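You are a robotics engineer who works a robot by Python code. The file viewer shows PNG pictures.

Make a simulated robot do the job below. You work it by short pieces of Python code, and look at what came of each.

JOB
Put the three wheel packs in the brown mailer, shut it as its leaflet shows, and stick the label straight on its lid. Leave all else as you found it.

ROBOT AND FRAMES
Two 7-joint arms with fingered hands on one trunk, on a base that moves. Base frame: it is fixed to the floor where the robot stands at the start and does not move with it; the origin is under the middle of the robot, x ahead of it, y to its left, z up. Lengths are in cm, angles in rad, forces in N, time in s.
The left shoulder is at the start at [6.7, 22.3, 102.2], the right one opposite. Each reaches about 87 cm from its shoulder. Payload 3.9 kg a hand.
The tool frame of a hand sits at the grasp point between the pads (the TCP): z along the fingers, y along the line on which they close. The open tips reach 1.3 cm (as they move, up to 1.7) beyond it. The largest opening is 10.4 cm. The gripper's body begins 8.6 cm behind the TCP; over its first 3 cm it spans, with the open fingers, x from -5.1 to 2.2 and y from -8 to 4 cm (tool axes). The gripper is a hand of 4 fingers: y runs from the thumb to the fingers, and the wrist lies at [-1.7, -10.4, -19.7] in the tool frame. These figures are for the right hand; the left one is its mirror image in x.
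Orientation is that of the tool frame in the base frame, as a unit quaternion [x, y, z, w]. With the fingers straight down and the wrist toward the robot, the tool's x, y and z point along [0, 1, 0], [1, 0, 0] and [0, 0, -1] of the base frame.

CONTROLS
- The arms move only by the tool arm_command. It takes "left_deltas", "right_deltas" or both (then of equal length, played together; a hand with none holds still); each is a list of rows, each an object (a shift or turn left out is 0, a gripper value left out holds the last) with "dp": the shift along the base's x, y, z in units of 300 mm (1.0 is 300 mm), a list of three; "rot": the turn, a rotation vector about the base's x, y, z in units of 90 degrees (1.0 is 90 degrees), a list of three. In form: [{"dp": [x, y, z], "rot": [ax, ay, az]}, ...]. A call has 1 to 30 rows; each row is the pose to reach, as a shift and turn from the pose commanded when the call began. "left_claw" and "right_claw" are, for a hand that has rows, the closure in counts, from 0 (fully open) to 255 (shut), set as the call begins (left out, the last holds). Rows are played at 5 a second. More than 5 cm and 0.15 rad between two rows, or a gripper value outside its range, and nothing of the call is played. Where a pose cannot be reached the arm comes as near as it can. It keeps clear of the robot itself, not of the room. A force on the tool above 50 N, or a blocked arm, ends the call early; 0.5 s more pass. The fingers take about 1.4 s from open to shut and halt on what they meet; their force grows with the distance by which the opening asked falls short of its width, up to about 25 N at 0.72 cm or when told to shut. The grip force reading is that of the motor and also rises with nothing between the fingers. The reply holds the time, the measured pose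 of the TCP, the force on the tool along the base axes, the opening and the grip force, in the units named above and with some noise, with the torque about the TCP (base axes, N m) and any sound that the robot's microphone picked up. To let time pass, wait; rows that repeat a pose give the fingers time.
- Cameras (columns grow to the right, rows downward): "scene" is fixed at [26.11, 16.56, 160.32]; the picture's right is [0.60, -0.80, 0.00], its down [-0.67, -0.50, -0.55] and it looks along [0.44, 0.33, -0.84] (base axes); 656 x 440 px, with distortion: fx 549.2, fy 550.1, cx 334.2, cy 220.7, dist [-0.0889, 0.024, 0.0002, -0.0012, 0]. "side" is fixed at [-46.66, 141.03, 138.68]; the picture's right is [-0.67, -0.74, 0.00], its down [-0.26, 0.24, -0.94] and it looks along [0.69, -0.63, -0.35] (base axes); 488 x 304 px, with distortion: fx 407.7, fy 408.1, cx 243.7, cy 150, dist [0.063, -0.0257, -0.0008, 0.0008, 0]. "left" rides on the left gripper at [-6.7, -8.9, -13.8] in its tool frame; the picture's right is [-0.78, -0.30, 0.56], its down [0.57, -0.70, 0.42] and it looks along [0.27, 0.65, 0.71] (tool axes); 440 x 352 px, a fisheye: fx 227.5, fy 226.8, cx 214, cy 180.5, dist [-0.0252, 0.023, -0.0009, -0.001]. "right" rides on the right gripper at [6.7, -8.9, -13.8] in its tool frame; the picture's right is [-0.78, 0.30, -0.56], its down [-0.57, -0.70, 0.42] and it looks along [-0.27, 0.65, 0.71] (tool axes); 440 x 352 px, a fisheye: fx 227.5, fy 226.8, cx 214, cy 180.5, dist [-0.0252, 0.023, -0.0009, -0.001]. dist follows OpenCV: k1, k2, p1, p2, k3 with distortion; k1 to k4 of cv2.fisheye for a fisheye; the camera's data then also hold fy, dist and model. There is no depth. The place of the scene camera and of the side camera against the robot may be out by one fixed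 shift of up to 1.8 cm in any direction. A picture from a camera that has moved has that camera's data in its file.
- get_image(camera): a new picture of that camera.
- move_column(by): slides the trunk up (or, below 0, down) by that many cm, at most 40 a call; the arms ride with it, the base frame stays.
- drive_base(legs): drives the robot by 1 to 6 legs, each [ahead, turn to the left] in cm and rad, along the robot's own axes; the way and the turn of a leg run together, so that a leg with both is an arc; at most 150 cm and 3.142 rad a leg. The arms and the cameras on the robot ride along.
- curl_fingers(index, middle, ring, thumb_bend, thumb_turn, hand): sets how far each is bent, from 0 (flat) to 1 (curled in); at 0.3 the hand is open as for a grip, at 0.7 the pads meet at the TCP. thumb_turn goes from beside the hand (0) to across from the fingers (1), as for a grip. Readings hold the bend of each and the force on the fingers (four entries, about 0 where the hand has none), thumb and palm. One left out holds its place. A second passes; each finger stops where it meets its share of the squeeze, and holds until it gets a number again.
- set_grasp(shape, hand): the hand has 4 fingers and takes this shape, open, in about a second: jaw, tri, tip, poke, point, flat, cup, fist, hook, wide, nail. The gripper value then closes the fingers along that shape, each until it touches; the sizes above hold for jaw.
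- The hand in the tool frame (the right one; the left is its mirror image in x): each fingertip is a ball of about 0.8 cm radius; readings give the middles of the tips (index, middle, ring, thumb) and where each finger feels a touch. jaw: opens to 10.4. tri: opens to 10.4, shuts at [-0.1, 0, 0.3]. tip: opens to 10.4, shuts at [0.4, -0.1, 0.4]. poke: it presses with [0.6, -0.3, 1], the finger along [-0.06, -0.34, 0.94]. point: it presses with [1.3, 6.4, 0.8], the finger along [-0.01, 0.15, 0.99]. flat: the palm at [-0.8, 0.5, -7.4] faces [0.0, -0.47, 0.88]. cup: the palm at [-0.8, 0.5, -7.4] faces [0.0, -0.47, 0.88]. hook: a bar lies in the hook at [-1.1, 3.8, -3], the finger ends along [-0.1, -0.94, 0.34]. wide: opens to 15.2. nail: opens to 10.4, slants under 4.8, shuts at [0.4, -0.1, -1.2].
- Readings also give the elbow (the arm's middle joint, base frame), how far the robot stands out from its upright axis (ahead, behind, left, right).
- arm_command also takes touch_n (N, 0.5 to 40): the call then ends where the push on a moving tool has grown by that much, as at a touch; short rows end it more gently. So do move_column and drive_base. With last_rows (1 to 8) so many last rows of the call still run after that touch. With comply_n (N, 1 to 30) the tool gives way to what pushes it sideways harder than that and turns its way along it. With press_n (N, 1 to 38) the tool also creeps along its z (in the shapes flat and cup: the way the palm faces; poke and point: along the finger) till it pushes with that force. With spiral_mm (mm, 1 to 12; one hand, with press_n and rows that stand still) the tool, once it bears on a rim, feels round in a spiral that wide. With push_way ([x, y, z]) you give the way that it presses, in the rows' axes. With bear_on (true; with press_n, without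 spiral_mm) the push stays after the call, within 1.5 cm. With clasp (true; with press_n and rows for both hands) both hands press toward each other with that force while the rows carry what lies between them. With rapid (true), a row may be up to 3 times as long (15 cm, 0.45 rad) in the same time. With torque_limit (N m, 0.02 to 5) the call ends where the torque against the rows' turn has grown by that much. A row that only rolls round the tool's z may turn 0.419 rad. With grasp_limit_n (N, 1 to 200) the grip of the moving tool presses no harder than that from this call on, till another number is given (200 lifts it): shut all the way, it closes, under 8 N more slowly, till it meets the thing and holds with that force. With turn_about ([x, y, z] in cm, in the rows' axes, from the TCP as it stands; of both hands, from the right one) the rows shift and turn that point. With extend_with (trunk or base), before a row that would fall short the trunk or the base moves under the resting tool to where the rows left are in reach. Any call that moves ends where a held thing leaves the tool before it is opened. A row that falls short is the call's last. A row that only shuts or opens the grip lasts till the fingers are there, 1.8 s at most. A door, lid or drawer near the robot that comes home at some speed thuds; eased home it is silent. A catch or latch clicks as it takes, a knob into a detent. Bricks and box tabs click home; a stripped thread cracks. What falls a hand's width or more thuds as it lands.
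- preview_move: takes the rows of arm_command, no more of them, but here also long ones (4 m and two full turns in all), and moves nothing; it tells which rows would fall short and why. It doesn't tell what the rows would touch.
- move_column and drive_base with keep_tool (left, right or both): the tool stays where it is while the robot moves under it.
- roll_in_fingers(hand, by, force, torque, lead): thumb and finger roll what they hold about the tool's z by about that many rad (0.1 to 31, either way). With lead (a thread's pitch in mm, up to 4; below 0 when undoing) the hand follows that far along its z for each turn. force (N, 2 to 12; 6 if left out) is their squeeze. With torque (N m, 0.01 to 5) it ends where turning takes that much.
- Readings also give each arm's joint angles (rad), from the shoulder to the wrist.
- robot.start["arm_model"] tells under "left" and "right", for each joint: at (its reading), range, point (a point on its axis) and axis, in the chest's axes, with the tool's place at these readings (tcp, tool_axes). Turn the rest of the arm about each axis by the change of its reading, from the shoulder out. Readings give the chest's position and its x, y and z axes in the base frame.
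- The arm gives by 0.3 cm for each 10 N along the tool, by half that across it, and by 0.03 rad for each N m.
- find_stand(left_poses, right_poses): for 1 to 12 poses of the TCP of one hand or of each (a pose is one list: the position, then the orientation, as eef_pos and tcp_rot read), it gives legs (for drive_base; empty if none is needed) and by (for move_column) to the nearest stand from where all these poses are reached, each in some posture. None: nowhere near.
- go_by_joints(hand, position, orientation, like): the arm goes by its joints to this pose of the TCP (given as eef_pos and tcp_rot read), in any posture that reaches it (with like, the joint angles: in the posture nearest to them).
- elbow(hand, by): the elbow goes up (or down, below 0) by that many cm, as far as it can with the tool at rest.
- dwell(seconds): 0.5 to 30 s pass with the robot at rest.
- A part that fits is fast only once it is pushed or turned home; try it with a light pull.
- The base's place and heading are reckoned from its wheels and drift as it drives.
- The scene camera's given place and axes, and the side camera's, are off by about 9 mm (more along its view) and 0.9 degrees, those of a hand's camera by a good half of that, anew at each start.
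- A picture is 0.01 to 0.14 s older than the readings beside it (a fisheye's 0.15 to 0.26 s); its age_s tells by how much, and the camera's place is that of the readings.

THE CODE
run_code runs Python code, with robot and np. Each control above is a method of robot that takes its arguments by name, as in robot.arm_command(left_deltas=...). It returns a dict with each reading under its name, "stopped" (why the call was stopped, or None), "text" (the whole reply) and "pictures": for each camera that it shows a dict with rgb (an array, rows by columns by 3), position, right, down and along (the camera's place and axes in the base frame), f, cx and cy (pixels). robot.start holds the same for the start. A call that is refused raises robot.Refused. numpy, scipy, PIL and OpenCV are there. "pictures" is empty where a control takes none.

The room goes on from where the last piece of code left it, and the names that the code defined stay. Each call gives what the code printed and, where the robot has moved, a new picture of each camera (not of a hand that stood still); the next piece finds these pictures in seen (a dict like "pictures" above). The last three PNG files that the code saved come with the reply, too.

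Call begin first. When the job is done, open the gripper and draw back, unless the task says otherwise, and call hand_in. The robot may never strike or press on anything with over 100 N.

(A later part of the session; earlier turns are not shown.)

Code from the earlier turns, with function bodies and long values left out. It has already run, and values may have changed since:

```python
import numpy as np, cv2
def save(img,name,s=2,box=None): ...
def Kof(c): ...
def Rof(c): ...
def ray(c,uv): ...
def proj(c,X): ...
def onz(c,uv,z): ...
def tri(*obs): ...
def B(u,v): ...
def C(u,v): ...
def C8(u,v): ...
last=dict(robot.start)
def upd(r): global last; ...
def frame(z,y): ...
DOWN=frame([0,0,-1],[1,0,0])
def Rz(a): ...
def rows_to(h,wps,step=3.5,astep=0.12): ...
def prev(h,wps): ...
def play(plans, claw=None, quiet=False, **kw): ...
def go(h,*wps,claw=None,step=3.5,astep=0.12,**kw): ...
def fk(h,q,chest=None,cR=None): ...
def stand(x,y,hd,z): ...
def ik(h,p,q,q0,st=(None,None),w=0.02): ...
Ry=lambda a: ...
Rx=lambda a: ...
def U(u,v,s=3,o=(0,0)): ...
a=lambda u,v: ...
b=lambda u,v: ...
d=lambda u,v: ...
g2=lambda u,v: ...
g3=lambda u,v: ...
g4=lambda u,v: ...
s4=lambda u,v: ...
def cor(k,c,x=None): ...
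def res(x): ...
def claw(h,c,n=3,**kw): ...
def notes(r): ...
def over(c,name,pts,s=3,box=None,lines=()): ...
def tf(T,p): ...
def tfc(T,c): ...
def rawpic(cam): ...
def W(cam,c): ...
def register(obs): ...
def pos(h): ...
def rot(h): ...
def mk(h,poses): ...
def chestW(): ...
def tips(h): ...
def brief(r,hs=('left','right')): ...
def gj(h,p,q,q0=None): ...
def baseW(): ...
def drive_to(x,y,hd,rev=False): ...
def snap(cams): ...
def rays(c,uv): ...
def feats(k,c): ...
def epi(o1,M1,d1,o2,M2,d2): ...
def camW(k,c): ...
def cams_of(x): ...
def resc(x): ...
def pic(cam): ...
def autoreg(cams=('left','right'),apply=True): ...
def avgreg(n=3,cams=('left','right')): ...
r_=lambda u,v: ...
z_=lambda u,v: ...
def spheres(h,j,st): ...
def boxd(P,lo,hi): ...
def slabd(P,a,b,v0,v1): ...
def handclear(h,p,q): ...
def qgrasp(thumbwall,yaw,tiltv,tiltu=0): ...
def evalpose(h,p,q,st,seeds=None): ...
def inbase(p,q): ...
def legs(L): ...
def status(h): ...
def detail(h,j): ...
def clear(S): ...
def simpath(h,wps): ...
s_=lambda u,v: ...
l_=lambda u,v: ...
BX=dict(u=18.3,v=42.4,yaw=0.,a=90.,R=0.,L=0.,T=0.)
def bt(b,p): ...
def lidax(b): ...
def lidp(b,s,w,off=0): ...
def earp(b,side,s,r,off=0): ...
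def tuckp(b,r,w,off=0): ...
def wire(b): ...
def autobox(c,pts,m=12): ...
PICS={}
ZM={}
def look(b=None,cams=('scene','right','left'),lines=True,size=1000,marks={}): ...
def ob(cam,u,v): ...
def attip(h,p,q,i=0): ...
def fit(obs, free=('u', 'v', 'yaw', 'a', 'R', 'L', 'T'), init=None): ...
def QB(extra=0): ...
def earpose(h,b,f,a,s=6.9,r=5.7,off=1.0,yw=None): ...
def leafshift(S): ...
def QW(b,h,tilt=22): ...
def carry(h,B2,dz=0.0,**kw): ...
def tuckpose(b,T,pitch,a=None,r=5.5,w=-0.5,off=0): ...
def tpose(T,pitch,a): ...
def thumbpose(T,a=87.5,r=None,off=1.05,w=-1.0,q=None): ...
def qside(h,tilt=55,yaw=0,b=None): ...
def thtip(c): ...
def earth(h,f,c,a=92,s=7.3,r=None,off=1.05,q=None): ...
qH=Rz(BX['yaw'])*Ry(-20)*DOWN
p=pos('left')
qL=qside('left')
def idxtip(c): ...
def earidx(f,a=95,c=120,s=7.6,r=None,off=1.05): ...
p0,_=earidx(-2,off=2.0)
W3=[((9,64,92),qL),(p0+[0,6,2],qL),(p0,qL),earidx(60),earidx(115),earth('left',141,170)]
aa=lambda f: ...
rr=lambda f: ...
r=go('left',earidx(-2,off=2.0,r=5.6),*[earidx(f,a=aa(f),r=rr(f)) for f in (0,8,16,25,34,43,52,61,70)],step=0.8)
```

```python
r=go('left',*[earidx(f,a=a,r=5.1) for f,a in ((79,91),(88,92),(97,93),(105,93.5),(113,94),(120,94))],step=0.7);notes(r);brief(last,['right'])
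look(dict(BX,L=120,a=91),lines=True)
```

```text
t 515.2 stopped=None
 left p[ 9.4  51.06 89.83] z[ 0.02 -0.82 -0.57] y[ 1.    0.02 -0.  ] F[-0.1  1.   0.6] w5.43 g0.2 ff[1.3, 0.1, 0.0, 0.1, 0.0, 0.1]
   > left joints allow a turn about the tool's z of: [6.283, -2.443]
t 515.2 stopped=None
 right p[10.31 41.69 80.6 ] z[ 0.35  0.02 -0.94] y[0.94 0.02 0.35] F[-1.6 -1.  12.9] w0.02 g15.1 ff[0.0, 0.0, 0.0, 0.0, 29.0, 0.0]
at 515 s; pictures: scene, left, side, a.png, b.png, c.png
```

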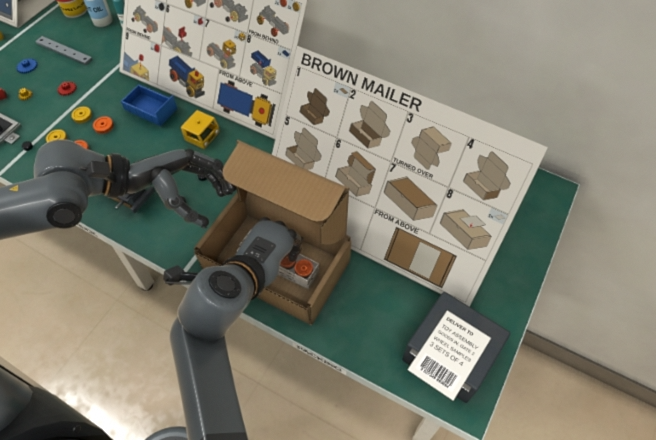

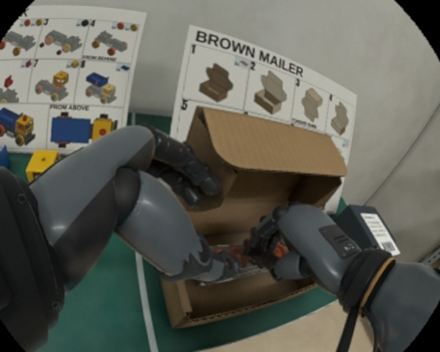

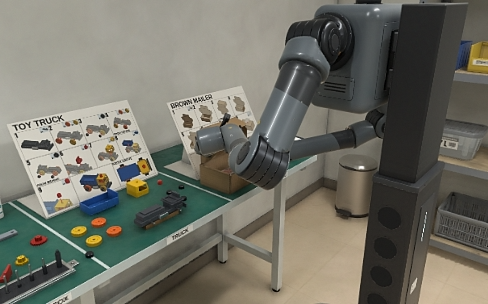

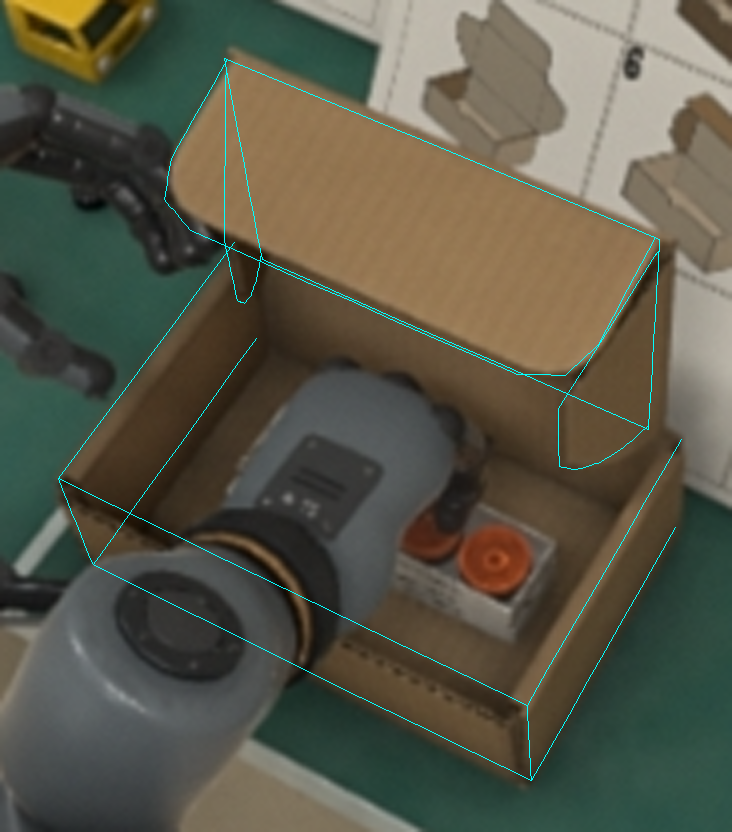

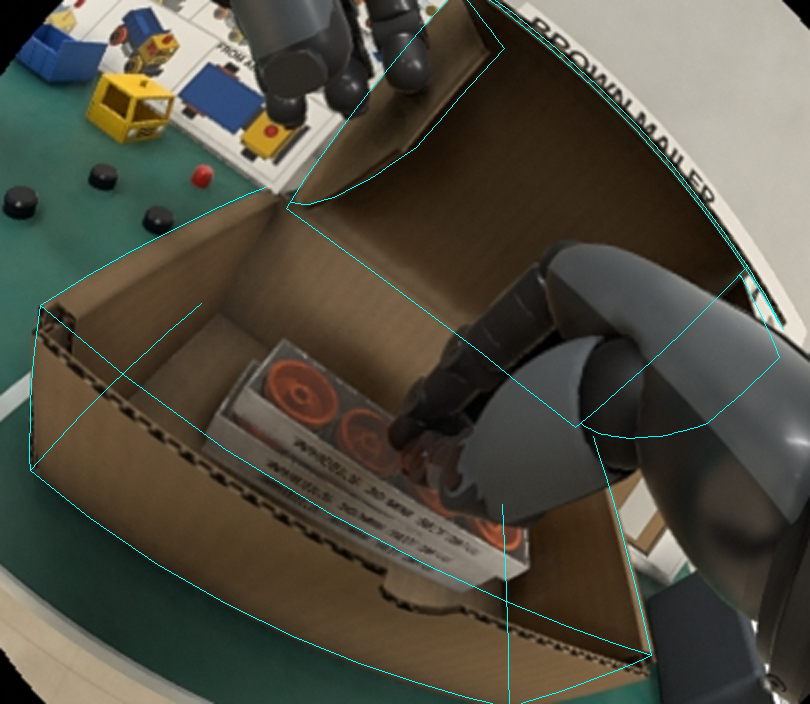

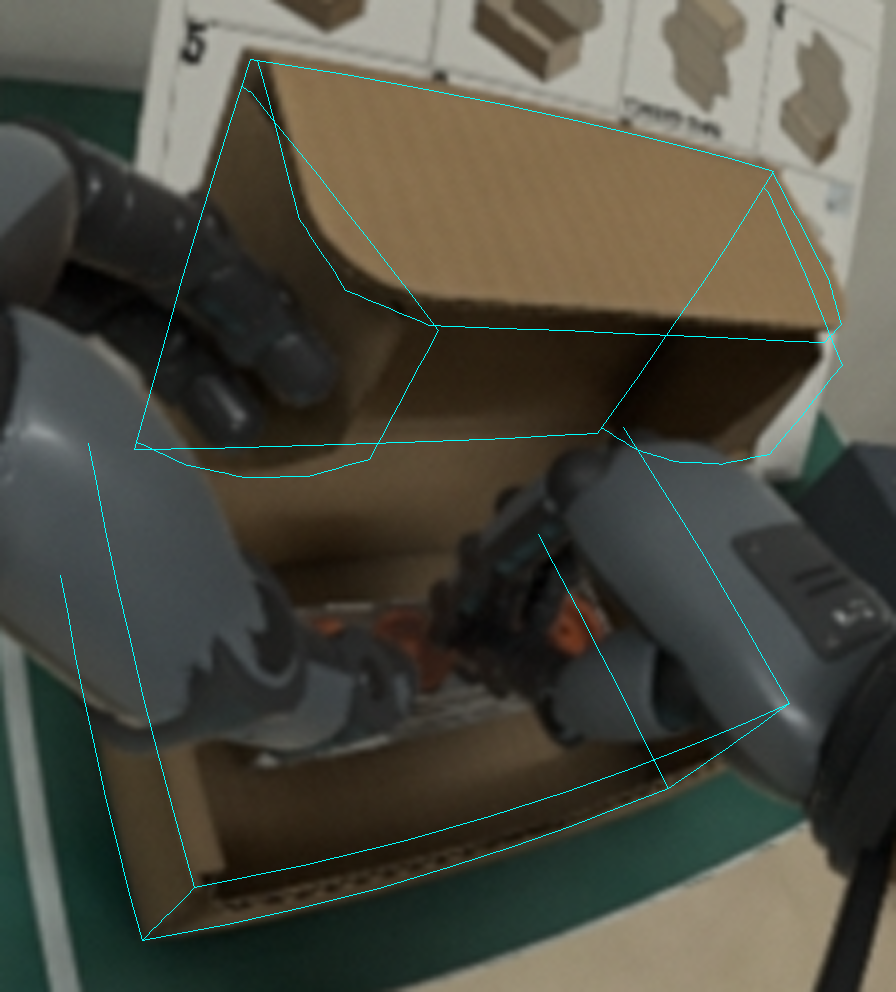

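```python
r=go('left',*[earidx(f,a=94,r=5.1) for f in (105,92,80)],earidx(78,a=94,r=5.1,off=3.5),step=1.0)
p0,_=earth('left',80,120,a=94,off=3.8);print(p0)
r=go('left',(p0,qL),step=2.0);notes(r);brief(last,['right'])
look(dict(BX,L=80,a=93),lines=True)
```

```text
t 517.4 stopped=None
 left p[ 9.83 57.05 89.69] z[ 0.02 -0.82 -0.57] y[1.   0.02 0.01] F[ 0.9 -0.3  0.7] w5.47 g0.0 ff[0.1, 0.0, 0.0, 0.0, 0.0, 0.0]
[16.1  56.87 90.24]
t 518.7 stopped=None
 left p[16.12 56.95 90.29] z[ 0.01 -0.82 -0.57] y[ 1.    0.02 -0.  ] F[0.3 0.1 0.9] w5.46 g0.1 ff[0.1, 0.1, 0.1, 0.1, 0.0, 0.1]
   > left joints allow a turn about the tool's z of: [0.0, -2.618]
t 518.7 stopped=None
 right p[10.32 41.7  80.59] z[ 0.35  0.02 -0.94] y[0.94 0.03 0.35] F[-1.3 -0.7 13.6] w0.02 g15.5 ff[0.0, 0.0, 0.0, 0.0, 29.2, 0.0]
at 519 s; pictures: scene, left, side, a.png, b.png, c.png
```

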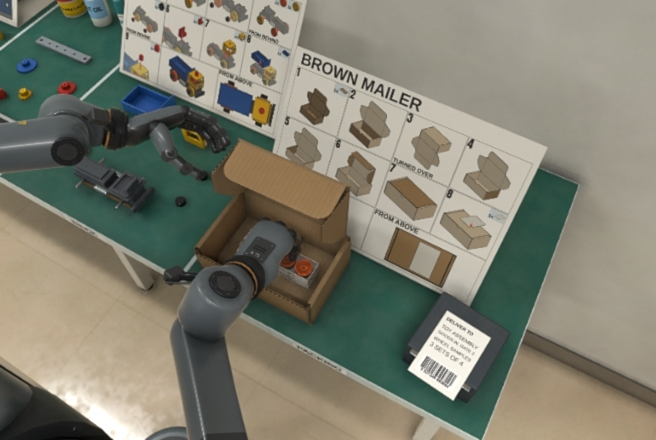

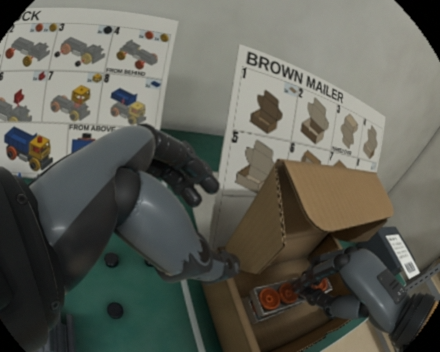

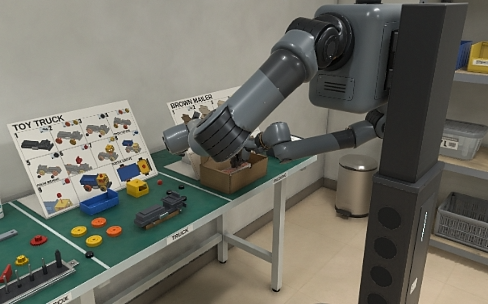

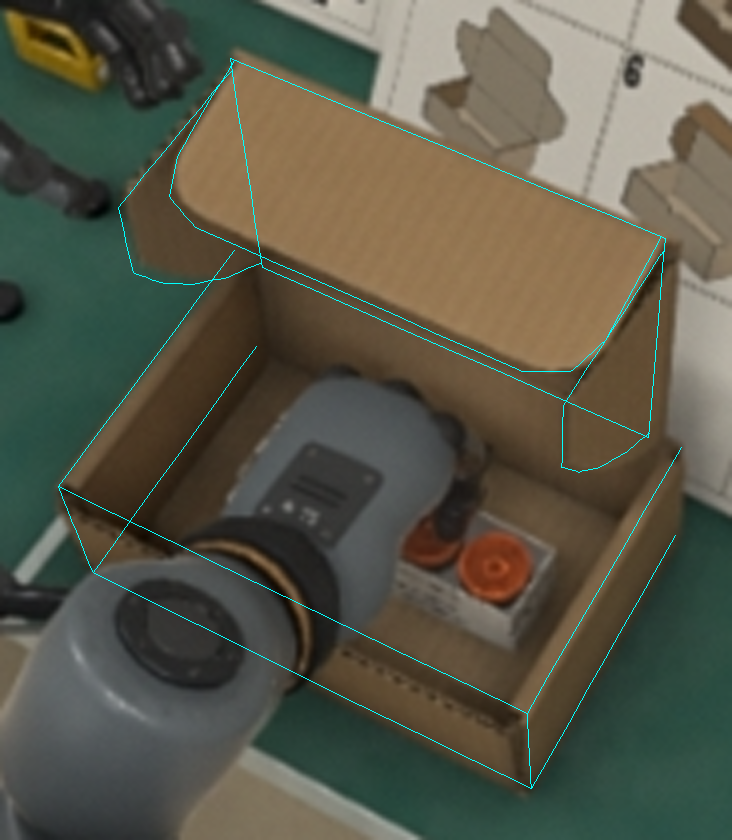

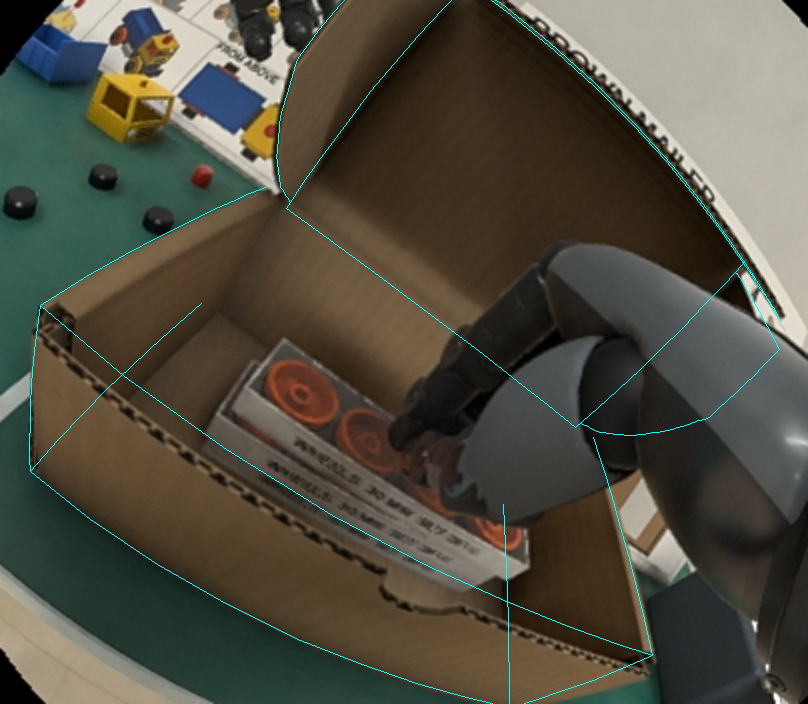

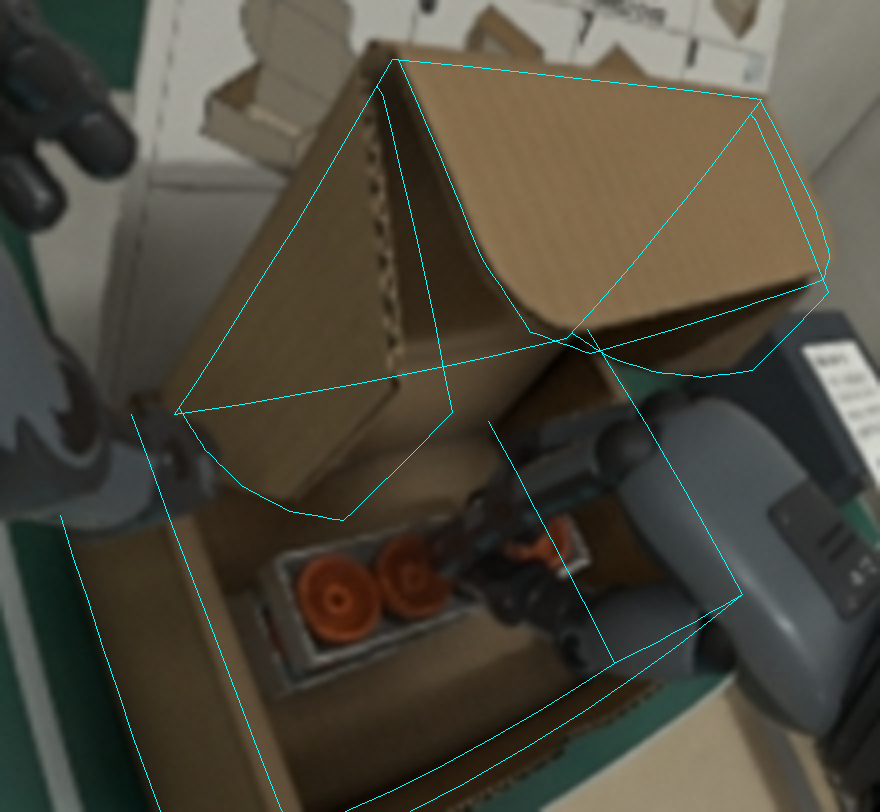

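```python
r=go('left',earth('left',76,120,a=95,r=5.6,off=1.6),*[earth('left',f,120,a=95,r=np.interp(f,[76,110],[5.6,5.3])) for f in (76,85,94,102,110)],step=0.7)
r=go('left',*[earth('left',f,135,a=94) for f in (116,122)],step=0.5,claw=135)
r=go('left',*[earth('left',f,152,a=93.5) for f in (127,133)],step=0.3,claw=152)
r=go('left',*[earth('left',f,172,a=93) for f in (138,144)],step=0.25,claw=175);notes(r);brief(last,['right']);print(tips('left').round(1))
look(dict(BX,L=142,a=93),lines=True)
```

```text
t 521.6 stopped=None
 left p[16.03 51.08 90.29] z[ 0.03 -0.82 -0.58] y[1.   0.03 0.01] F[-0.4  0.9  0.7] w5.53 g0.0 ff[0.0, 0.0, 0.0, 0.0, 0.9, 0.0]
t 522.8 stopped=None
 left p[16.12 50.32 90.35] z[ 0.02 -0.82 -0.57] y[ 1.    0.03 -0.  ] F[-0.1  1.7  0. ] w5.07 g0.0 ff[0.0, 0.1, 0.0, 0.1, 0.9, 0.1]
t 524.2 stopped=None
 left p[16.25 49.56 90.17] z[ 0.02 -0.82 -0.57] y[ 1.    0.02 -0.  ] F[1.1 1.5 0.1] w3.52 g2.4 ff[1.3, 1.1, 0.1, 0.0, 1.9, 0.0]
t 525.7 stopped=None
 left p[16.35 48.81 90.06] z[ 0.02 -0.82 -0.57] y[ 1.    0.02 -0.  ] F[-0.4  3.2 -1. ] w3.22 g0.3 ff[0.2, 0.9, 0.0, 0.1, 1.9, 0.1]
   > left joints allow a turn about the tool's z of: [0.349, -2.618]
t 525.7 stopped=None
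 right p[10.35 41.69 80.58] z[ 0.35  0.02 -0.94] y[0.94 0.03 0.35] F[ 0.3 -0.3 13.4] w0.02 g15.0 ff[0.0, 0.0, 0.0, 0.0, 29.5, 0.0]
[[18.6 48.  90.5]
 [18.6 49.2 89. ]
 [18.8 50.7 87.5]
 [13.8 48.6 89.9]]
at 526 s; pictures: scene, left, side, a.png, b.png, c.png
```

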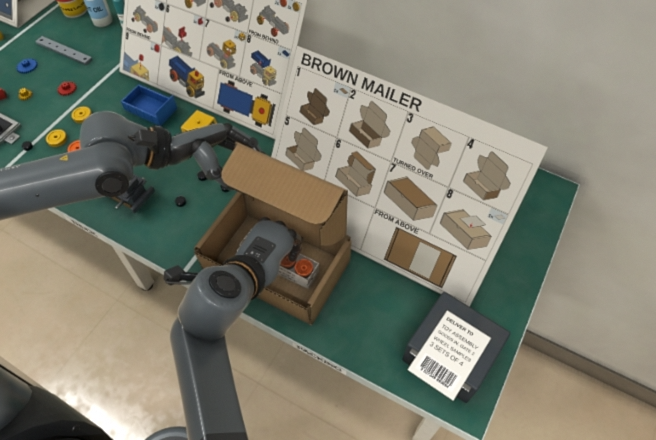

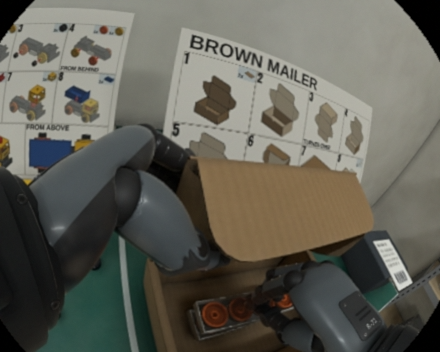

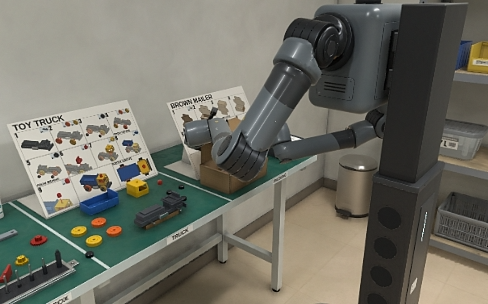

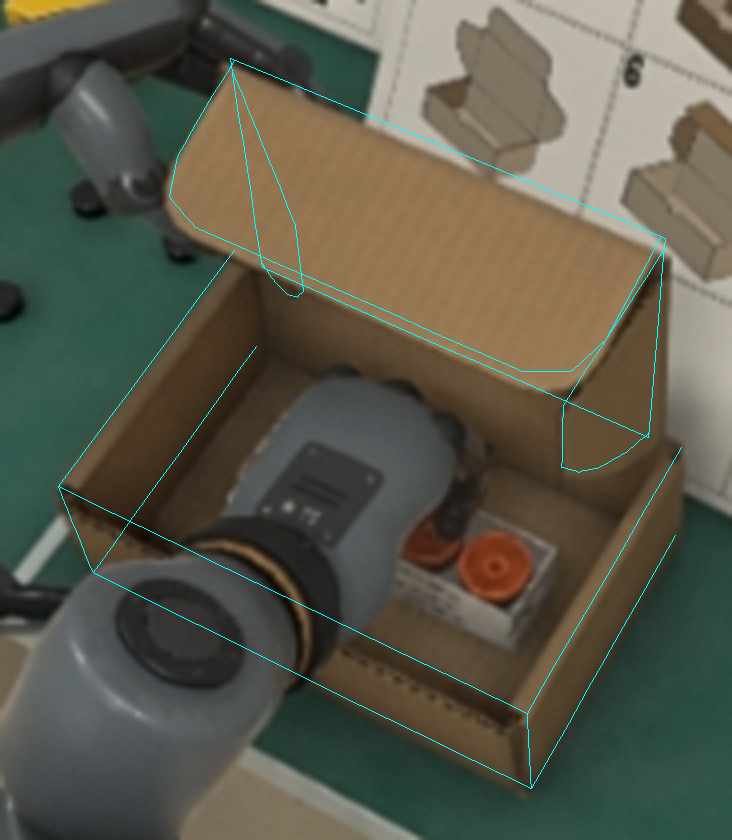

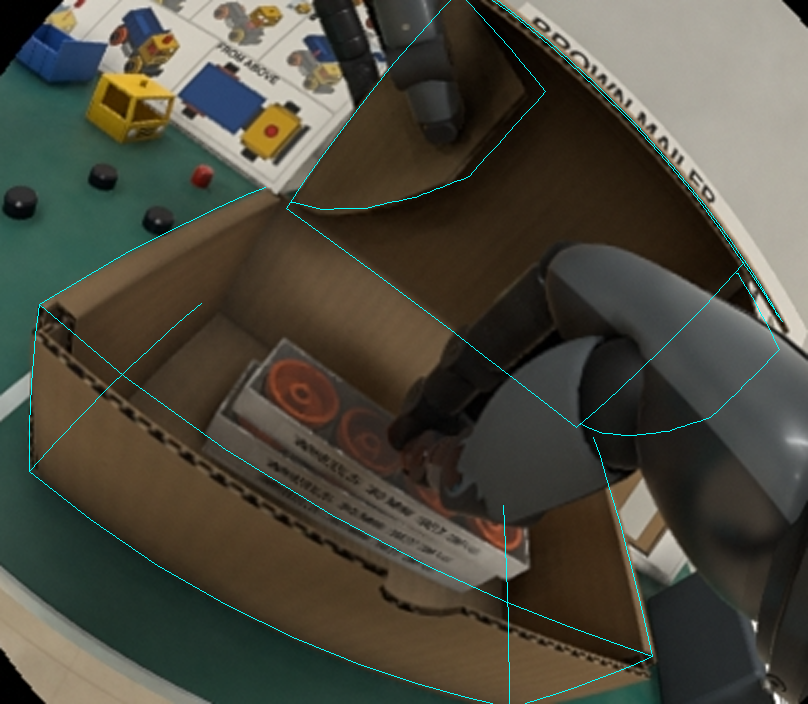

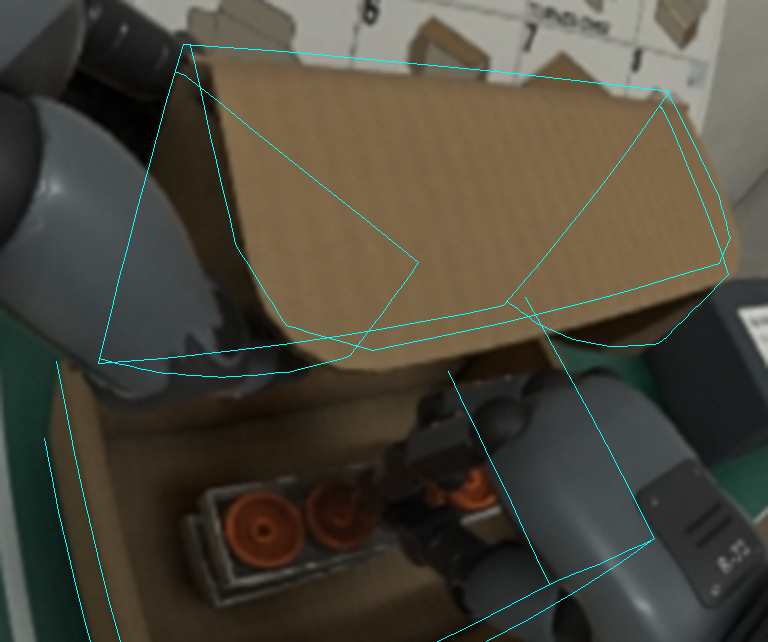

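```python
r=go('left',*[earth('left',f,185,a=93) for f in (147,149)],step=0.2,claw=188);print(tips('left').round(1))
upd(robot.dwell(seconds=1))
r=go('left',*[earth('left',f,135,a=94) for f in (132,120)],step=0.5,claw=125)
r=go('left',*[earth('left',f,120,a=95) for f in (108,98,88)],earth('left',82,120,a=95,off=3.8),step=0.8);notes(r)
upd(robot.dwell(seconds=1))
look(dict(BX,L=100),lines=True)
```

```text
t 526.8 stopped=None
 left p[16.46 48.62 90.1 ] z[ 0.02 -0.82 -0.57] y[ 1.    0.03 -0.  ] F[-0.7  6.3  3. ] w2.99 g8.6 ff[4.5, 3.2, 0.0, 0.0, 10.7, 0.0]
[[18.6 47.8 90.7]
 [18.6 49.  89. ]
 [18.8 50.5 87.5]
 [14.1 48.4 89.8]]
t 529.3 stopped=None
 left p[16.08 50.12 90.16] z[ 0.02 -0.81 -0.58] y[ 1.    0.03 -0.  ] F[-0.4  0.3 -0.1] w5.61 g0.1 ff[0.0, 0.0, 0.0, 0.0, 0.4, 0.0]
t 532.1 stopped=None
 left p[15.96 56.65 90.23] z[ 0.02 -0.82 -0.57] y[1.   0.03 0.  ] F[-0.5 -0.1 -0.6] w5.28 g0.1 ff[0.1, 0.0, 0.0, 0.1, 0.1, 0.1]
   > left joints allow a turn about the tool's z of: [0.0, -2.618]
at 533 s; pictures: scene, left, side, a.png, b.png, c.png
```

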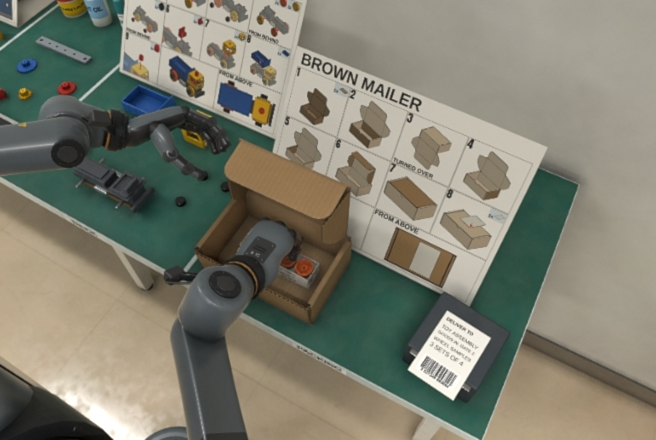

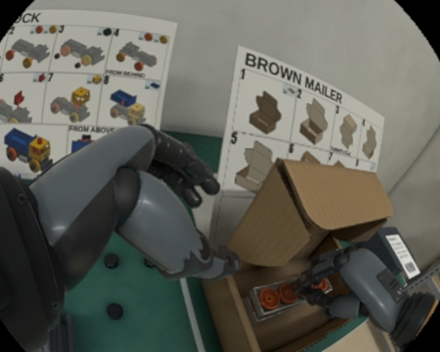

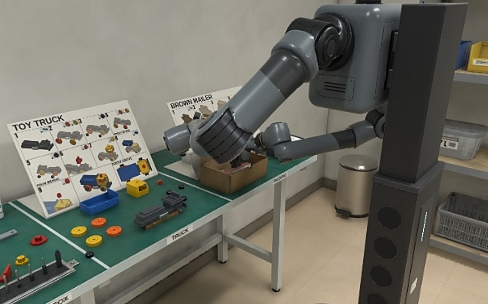

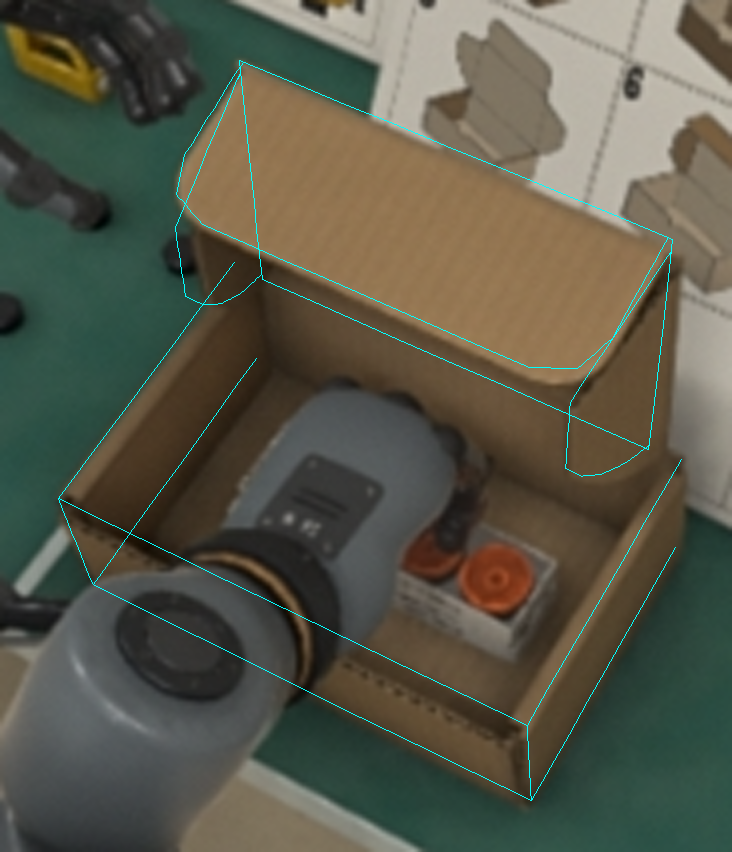

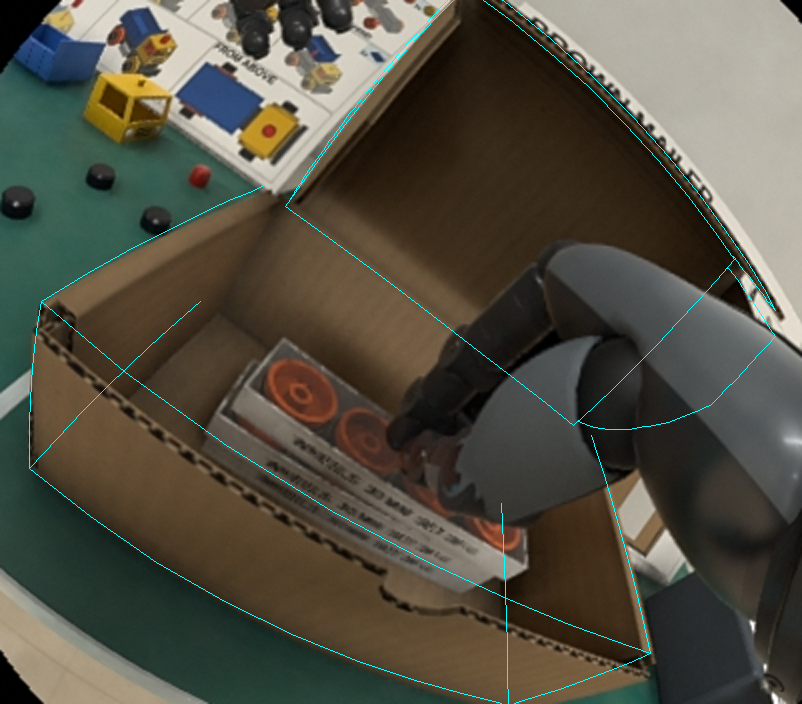

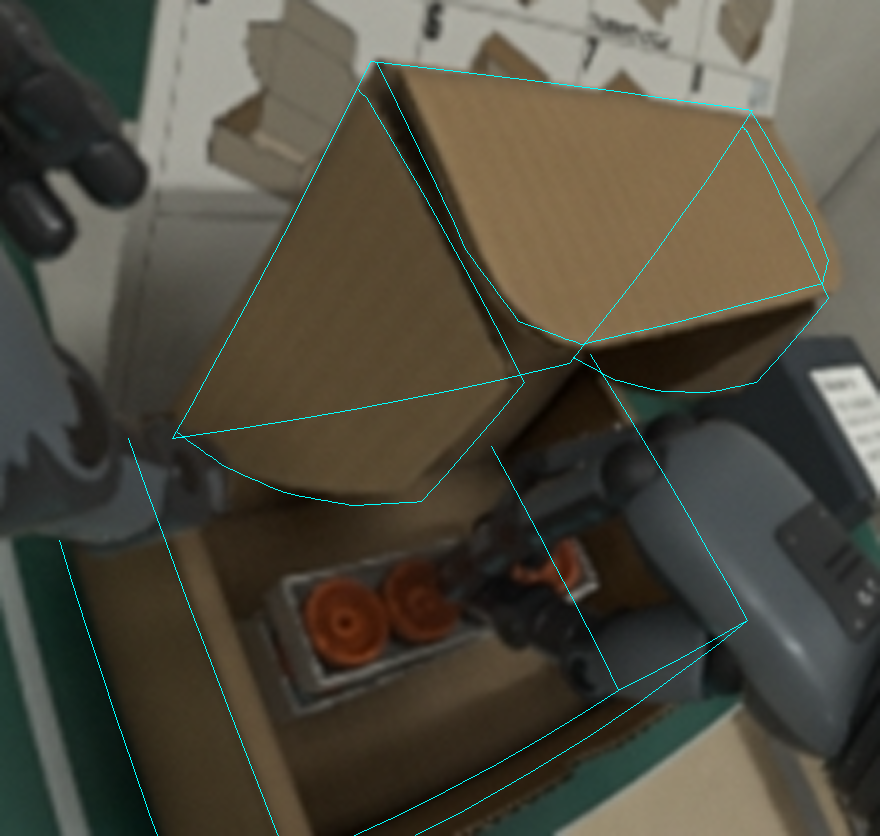

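```python
r=upd(robot.arm_command(right_deltas=[{}]*5,press_n=4,push_way=[0,0,-1]));brief(r,['right'])
p=pos('right')
r=go('right',(p+[0,0.75,0],None),step=0.15,press_n=4,push_way=[0,0,-1]);notes(r)
p=pos('right')
r=go('right',(p+[0,0,1.5],None),(p+[-1.8,0,4.5],None),(p+[-5,0,8],None),step=1.0);notes(r)
look(dict(BX,L=101),lines=False)
```

```text
t 534.3 stopped=None
 right p[10.46 41.53 80.65] z[ 0.34  0.01 -0.94] y[0.94 0.02 0.34] F[1.2 1.3 3.5] w0.02 g14.7 ff[0.0, 0.1, 0.0, 0.0, 0.1, 0.0]
t 535.6 stopped=None
 right p[10.43 42.02 80.56] z[ 0.34  0.01 -0.94] y[0.94 0.02 0.34] F[ 0.3 -0.8  4.4] w0.02 g15.2 ff[0.0, 0.0, 0.0, 0.0, 0.0, 0.0]
   > right joints allow a turn about the tool's z of: [0.524, -2.094]
t 538.8 stopped=None
 right p[ 5.29 42.07 88.48] z[ 0.34  0.02 -0.94] y[0.94 0.02 0.34] F[-0.4  0.1 -1.1] w0.02 g15.2 ff[0.0, 0.0, 0.0, 0.1, 0.0, 0.0]
   > right joints allow a turn about the tool's z of: [0.698, -5.934]
at 539 s; pictures: scene, right, side, a.png, b.png, c.png
```

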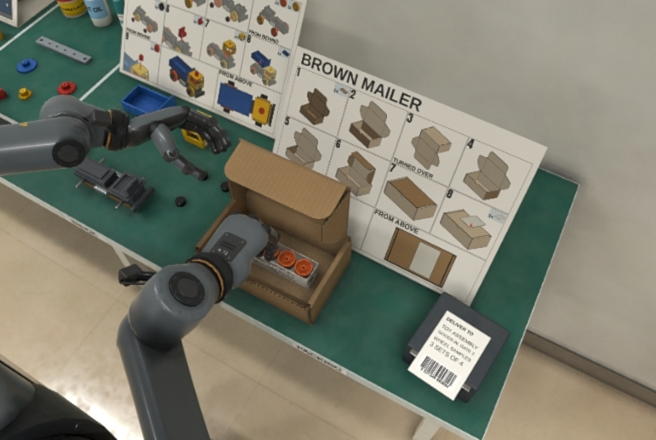

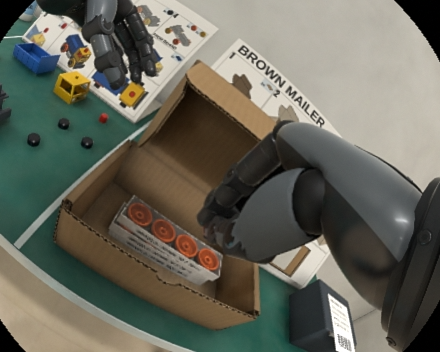

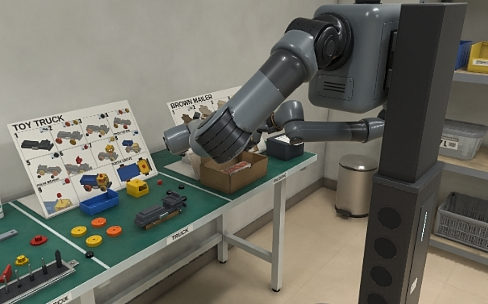

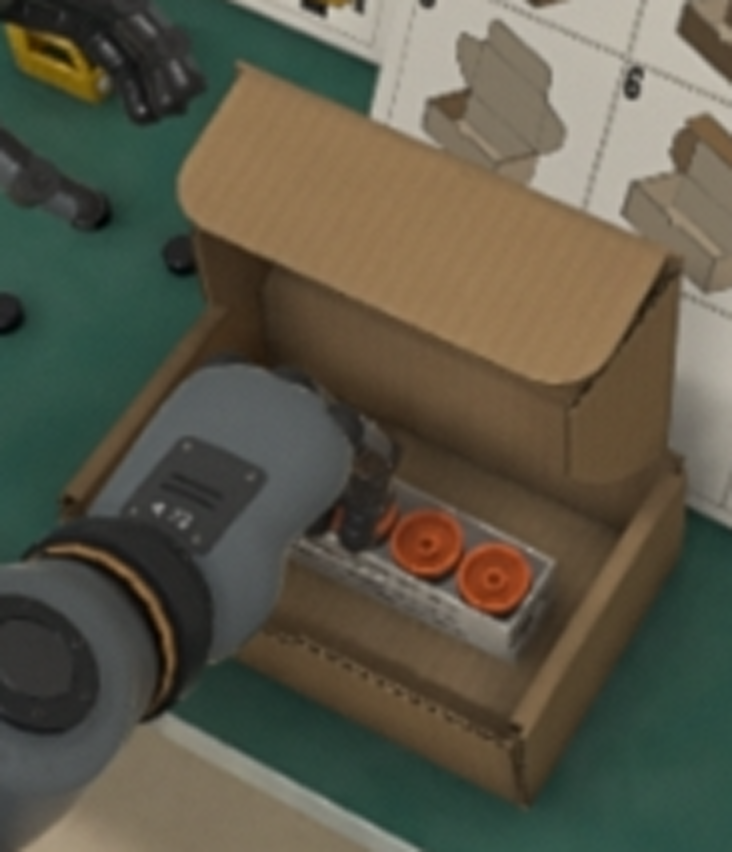

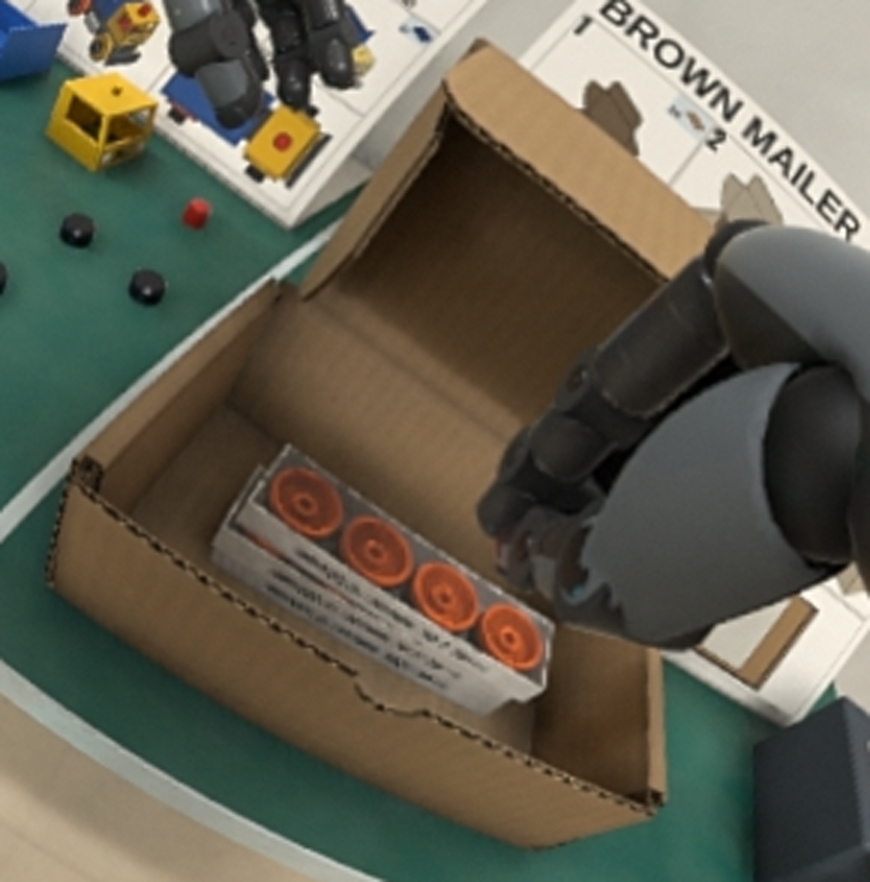

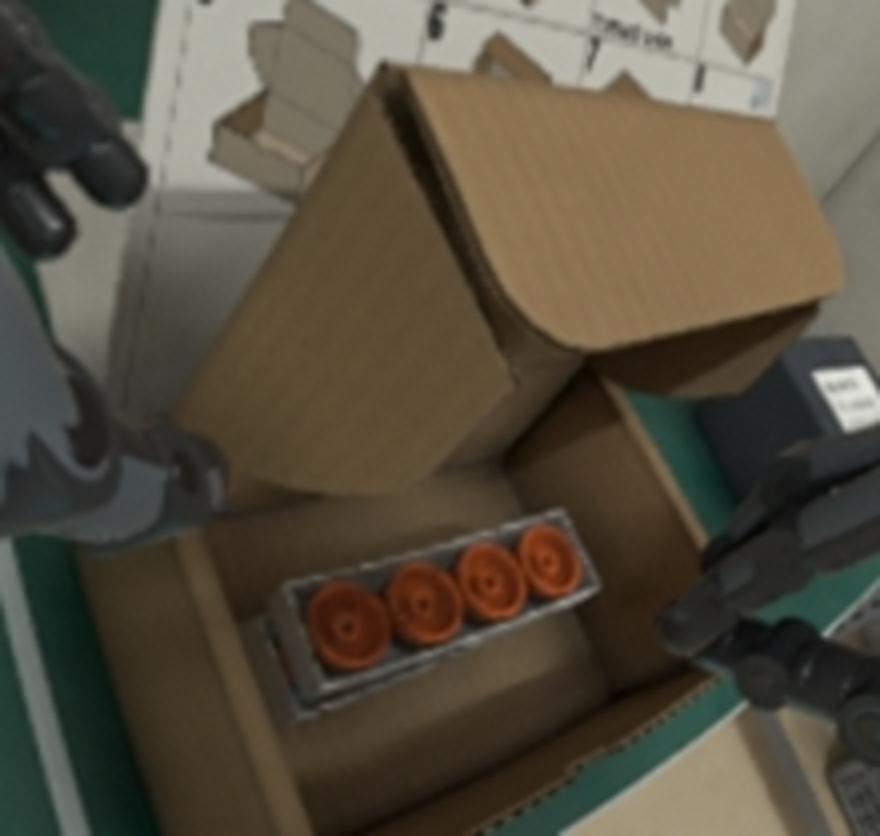

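```python
fit({'right':{'TL':(480,40),'L1':(441,135),'L2':(357,252),'FLb':(48,583),'FRb':(535,850)},'left':{'TL':(390,66),'TR':(778,120),'L1':(515,380),'L2':(408,487),'R1':(818,305),'R2':(738,394)},'scene':{'TR':(677,256),'TL':(243,63),'R1':(568,412),'R2':(567,474),'L2':(208,300),'FRb':(528,806)}},free=('u','v','yaw','a','R','L'),init=dict(L=101))
def inb(p): return Rz(-BX['yaw']).apply(np.array(p)-[BX['u'],BX['v'],0]).round(2)
def tr(*o): 
    r=tri(*[(PICS[c],U(u,v,*ZM[c])) for c,u,v in o]);return r
for n,o in dict(packBR=[('scene',553,561),('right',555,622),('left',563,510)],packFR=[('scene',511,625),('right',545,686),('left',599,587)],R2=[('scene',567,474),('left',738,394)],R1=[('scene',568,412),('left',818,305)],L2=[('right',357,252),('left',408,487)],packBL=[('right',288,447),('left',283,582)]).items():
    r=tr(*o);p=r[0] if isinstance(r,tuple) else r;print(n,inb(p),r[1] if isinstance(r,tuple) else '')
```

```text
{'u': 17.5, 'v': 42.03, 'yaw': 0.2, 'a': 94.05, 'R': 98.16, 'L': 102.52, 'T': 106.68} px {'rTL': 2.6, 'rL1': 3.3, 'rL2': 1.0, 'rFLb': 1.7, 'rFRb': 2.7, 'lTL': 1.3, 'lTR': 2.6, 'lL1': 6.3, 'lL2': 6.9, 'lR1': 3.5, 'lR2': 4.9, 'sTR': 0.8, 'sTL': 0.5, 'sR1': 1.0, 'sR2': 1.5, 'sL2': 2.2, 'sFRb': 1.0}
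packBR [-5.12 -7.34 79.76] [0.03, 0.17, 0.17]
packFR [-8.62 -7.26 79.68] [0.12, 0.14, 0.25]
R2 [-5.76 -8.42 88.43] [0.09, 0.09]
R1 [-5.52 -8.46 92.78] [0.07, 0.07]
L2 [-5.57  8.06 88.63] [0.14, 0.14]
packBL [-4.62  6.2  79.47] [0.07, 0.07]
at 539 s; pictures: none, as the robot has not moved
```

```python
BX.update(yaw=0.8,v=42.15,a=94.5)
qC=Rz(BX['yaw'])*Ry(-8)*DOWN
midtip=np.array([-1.1,6.0,0.4])
def lidpush(a,s=None,off=1.0,w=0,q=None):
    q=qC if q is None else q;s=np.interp(a,[0,95],[9.0,12.0]) if s is None else s
    return lidp(dict(BX,a=a),s,w,off)-q.apply(midtip),q
for a in (94.5,75,55,35,15,0): print(a,lidpush(a)[0].round(1))
p0,_=lidpush(94.5,off=2.2)
W4=[((6.5,42.5,99),qH),(p0+[0,0,6],qC),(p0,qC)]+[lidpush(a) for a in (75,55,35,15,0)]
prev('right',W4);simpath('right',W4)
WL=[((13,62,92),qL),((10,59,85.5),QW(BX,'left'))]
prev('left',WL)
```

```text
94.5 [13.4 43.2 93.8]
75 [ 9.5 43.1 93.2]
55 [ 6.1 43.1 91.3]
35 [ 3.8 43.1 88.6]
15 [ 2.6 43.  85.4]
0 [ 2.5 43.  83. ]
every row is in reach
right fingertips at the last pose, as now bent (base frame): [[48.1, 49.8, 82.7], [48.2, 48.0, 82.7], [48.6, 46.1, 83.1], [47.5, 48.9, 82.9]]
[ 5.7 42.2 92. ] e0.0 [-0.15  0.23 -0.95  2.02 -0.78 -1.12  1.  ] [-35.  16. 100.] {'wall': 46.4, 'leaf': 17.1, 'strut': 20.2}
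[ 6.1 42.4 95.5] e0.0 [-0.12  0.19 -0.95  2.09 -0.74 -1.21  0.91] [-34.  17.  99.] {'wall': 46.0, 'leaf': 18.6, 'strut': 20.1}
[ 6.5 42.5 99. ] e0.0 [-0.08  0.15 -0.94  2.15 -0.71 -1.3   0.83] [-32.  19.  99.] {'wall': 45.6, 'leaf': 20.0, 'strut': 20.6}
[10.6 42.9 99.4] e0.0 [ 0.07  0.04 -0.82  2.04 -0.54 -1.41  0.73] [-28.  22.  99.] {'wall': 41.1, 'leaf': 16.1, 'strut': 16.3}
[14.6 43.2 99.7] e0.0 [ 0.23 -0.05 -0.7   1.91 -0.4  -1.49  0.66] [-23.  24. 101.] {'wall': 36.6, 'leaf': 12.2, 'strut': 12.2}
[14.6 43.2 96.7] e0.0 [ 0.19 -0.02 -0.72  1.86 -0.41 -1.41  0.7 ] [-24.  23. 100.] {'wall': 36.6, 'leaf': 10.7, 'strut': 10.9}
[14.6 43.2 93.7] e0.0 [ 0.15 -0.   -0.73  1.81 -0.43 -1.34  0.74] [-25.  23. 100.] {'wall': 36.6, 'leaf': 9.2, 'strut': 10.4}
[12.1 43.2 93.5] e0.0 [ 0.08  0.02 -0.78  1.88 -0.47 -1.35  0.75] [-27.  22.  99.] {'wall': 39.1, 'leaf': 11.2, 'strut': 12.9}
[ 9.5 43.1 93.2] e0.0 [ 0.02  0.04 -0.82  1.94 -0.51 -1.36  0.77] [-29.  21.  99.] {'wall': 41.7, 'leaf': 13.3, 'strut': 15.4}
[ 6.1 43.1 91.3] e0.0 [-0.08  0.09 -0.89  1.99 -0.57 -1.32  0.82] [-32.  20.  99.] {'wall': 45.0, 'leaf': 15.2, 'strut': 18.8}
[ 3.8 43.1 88.6] e0.0 [-0.15  0.14 -0.94  1.98 -0.63 -1.25  0.89] [-35.  19.  99.] {'wall': 47.4, 'leaf': 15.9, 'strut': 21.6}
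[ 2.6 43.  85.4] e0.0 [-0.19  0.17 -0.95  1.92 -0.67 -1.17  0.97] [-36.  18.  99.] {'wall': 48.6, 'leaf': 15.3, 'strut': 23.5}
[ 2.5 43.  83. ] e0.0 [-0.19  0.18 -0.95  1.85 -0.69 -1.12  1.02] [-36.  18.  99.] {'wall': 48.7, 'leaf': 14.1, 'strut': 24.3}
every row is in reach
left fingertips at the last pose, as now bent (base frame): [[52.3, 62.3, 86.5], [54.4, 62.6, 86.5], [56.4, 63.0, 86.9], [52.4, 68.8, 84.0]]
at 539 s; pictures: scene, side
```

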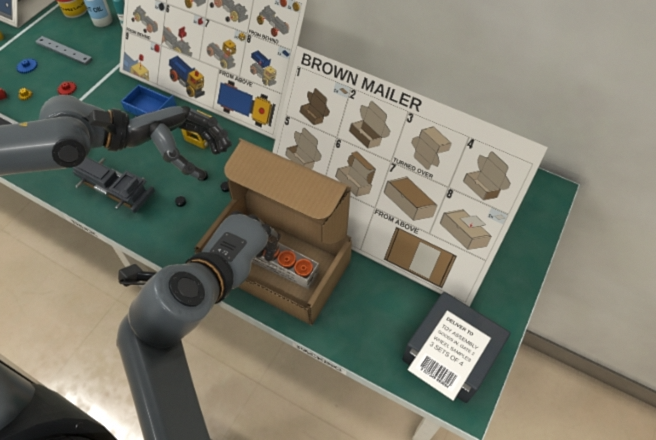

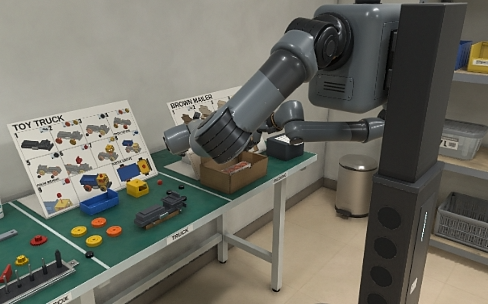

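```python
r=go('left',WL[0],claw=200);r=go('left',WL[1]);notes(r)
r=go('right',W4[0]);r=go('right',W4[1],claw=0);r=go('right',W4[2],step=1.5);notes(r);print(last['right_fingertips'],tips('right').round(1))
look(BX,lines=True)
```

```text
t 540.4 stopped=None
 left p[12.93 62.03 92.07] z[ 0.02 -0.82 -0.57] y[1.   0.02 0.  ] F[ 0.2 -0.7 -0.4] w2.26 g0.0 ff[0.2, 0.0, 0.0, 0.0, 0.1, 0.0]
t 543.7 stopped=None
 left p[ 9.87 59.06 85.6 ] z[-0.   -0.38 -0.93] y[ 0.01 -0.93  0.38] F[ 0.1 -0.2 -0.6] w2.25 g0.1 ff[0.0, 0.0, 0.0, 0.1, 0.0, 0.0]
   > left joints allow a turn about the tool's z of: [2.269, -3.316]
t 545.5 stopped=None
 right p[ 6.37 42.38 98.93] z[ 0.34  0.01 -0.94] y[0.94 0.02 0.34] F[ 0.  -0.7  0.4] w0.02 g15.0 ff[0.1, 0.0, 0.1, 0.0, 0.0, 0.0]
t 546.7 stopped=None
 right p[14.66 43.42 99.77] z[ 0.14  0.01 -0.99] y[0.99 0.01 0.14] F[ 0.5  0.5 -0.2] w10.07 g0.0 ff[0.0, 0.1, 0.1, 0.0, 0.0, 0.0]
t 548.7 stopped=None
 right p[14.7  43.21 93.65] z[ 0.14  0.   -0.99] y[0.99 0.01 0.14] F[ 0.   0.1 -0.1] w10.06 g0.0 ff[0.1, 0.0, 0.0, 0.0, 0.0, 0.0]
   > right joints allow a turn about the tool's z of: [0.698, -4.363]
[[1.21, 5.78, 0.34], [-1.04, 5.96, 0.45], [-3.53, 5.89, -0.04], [-0.01, -5.96, 0.08]] [[20.5 44.5 94.1]
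 [20.7 42.2 94. ]
 [20.6 39.8 94.5]
 [ 8.8 43.1 92.8]]
at 549 s; pictures: scene, right, left, side, a.png, b.png, c.png
```

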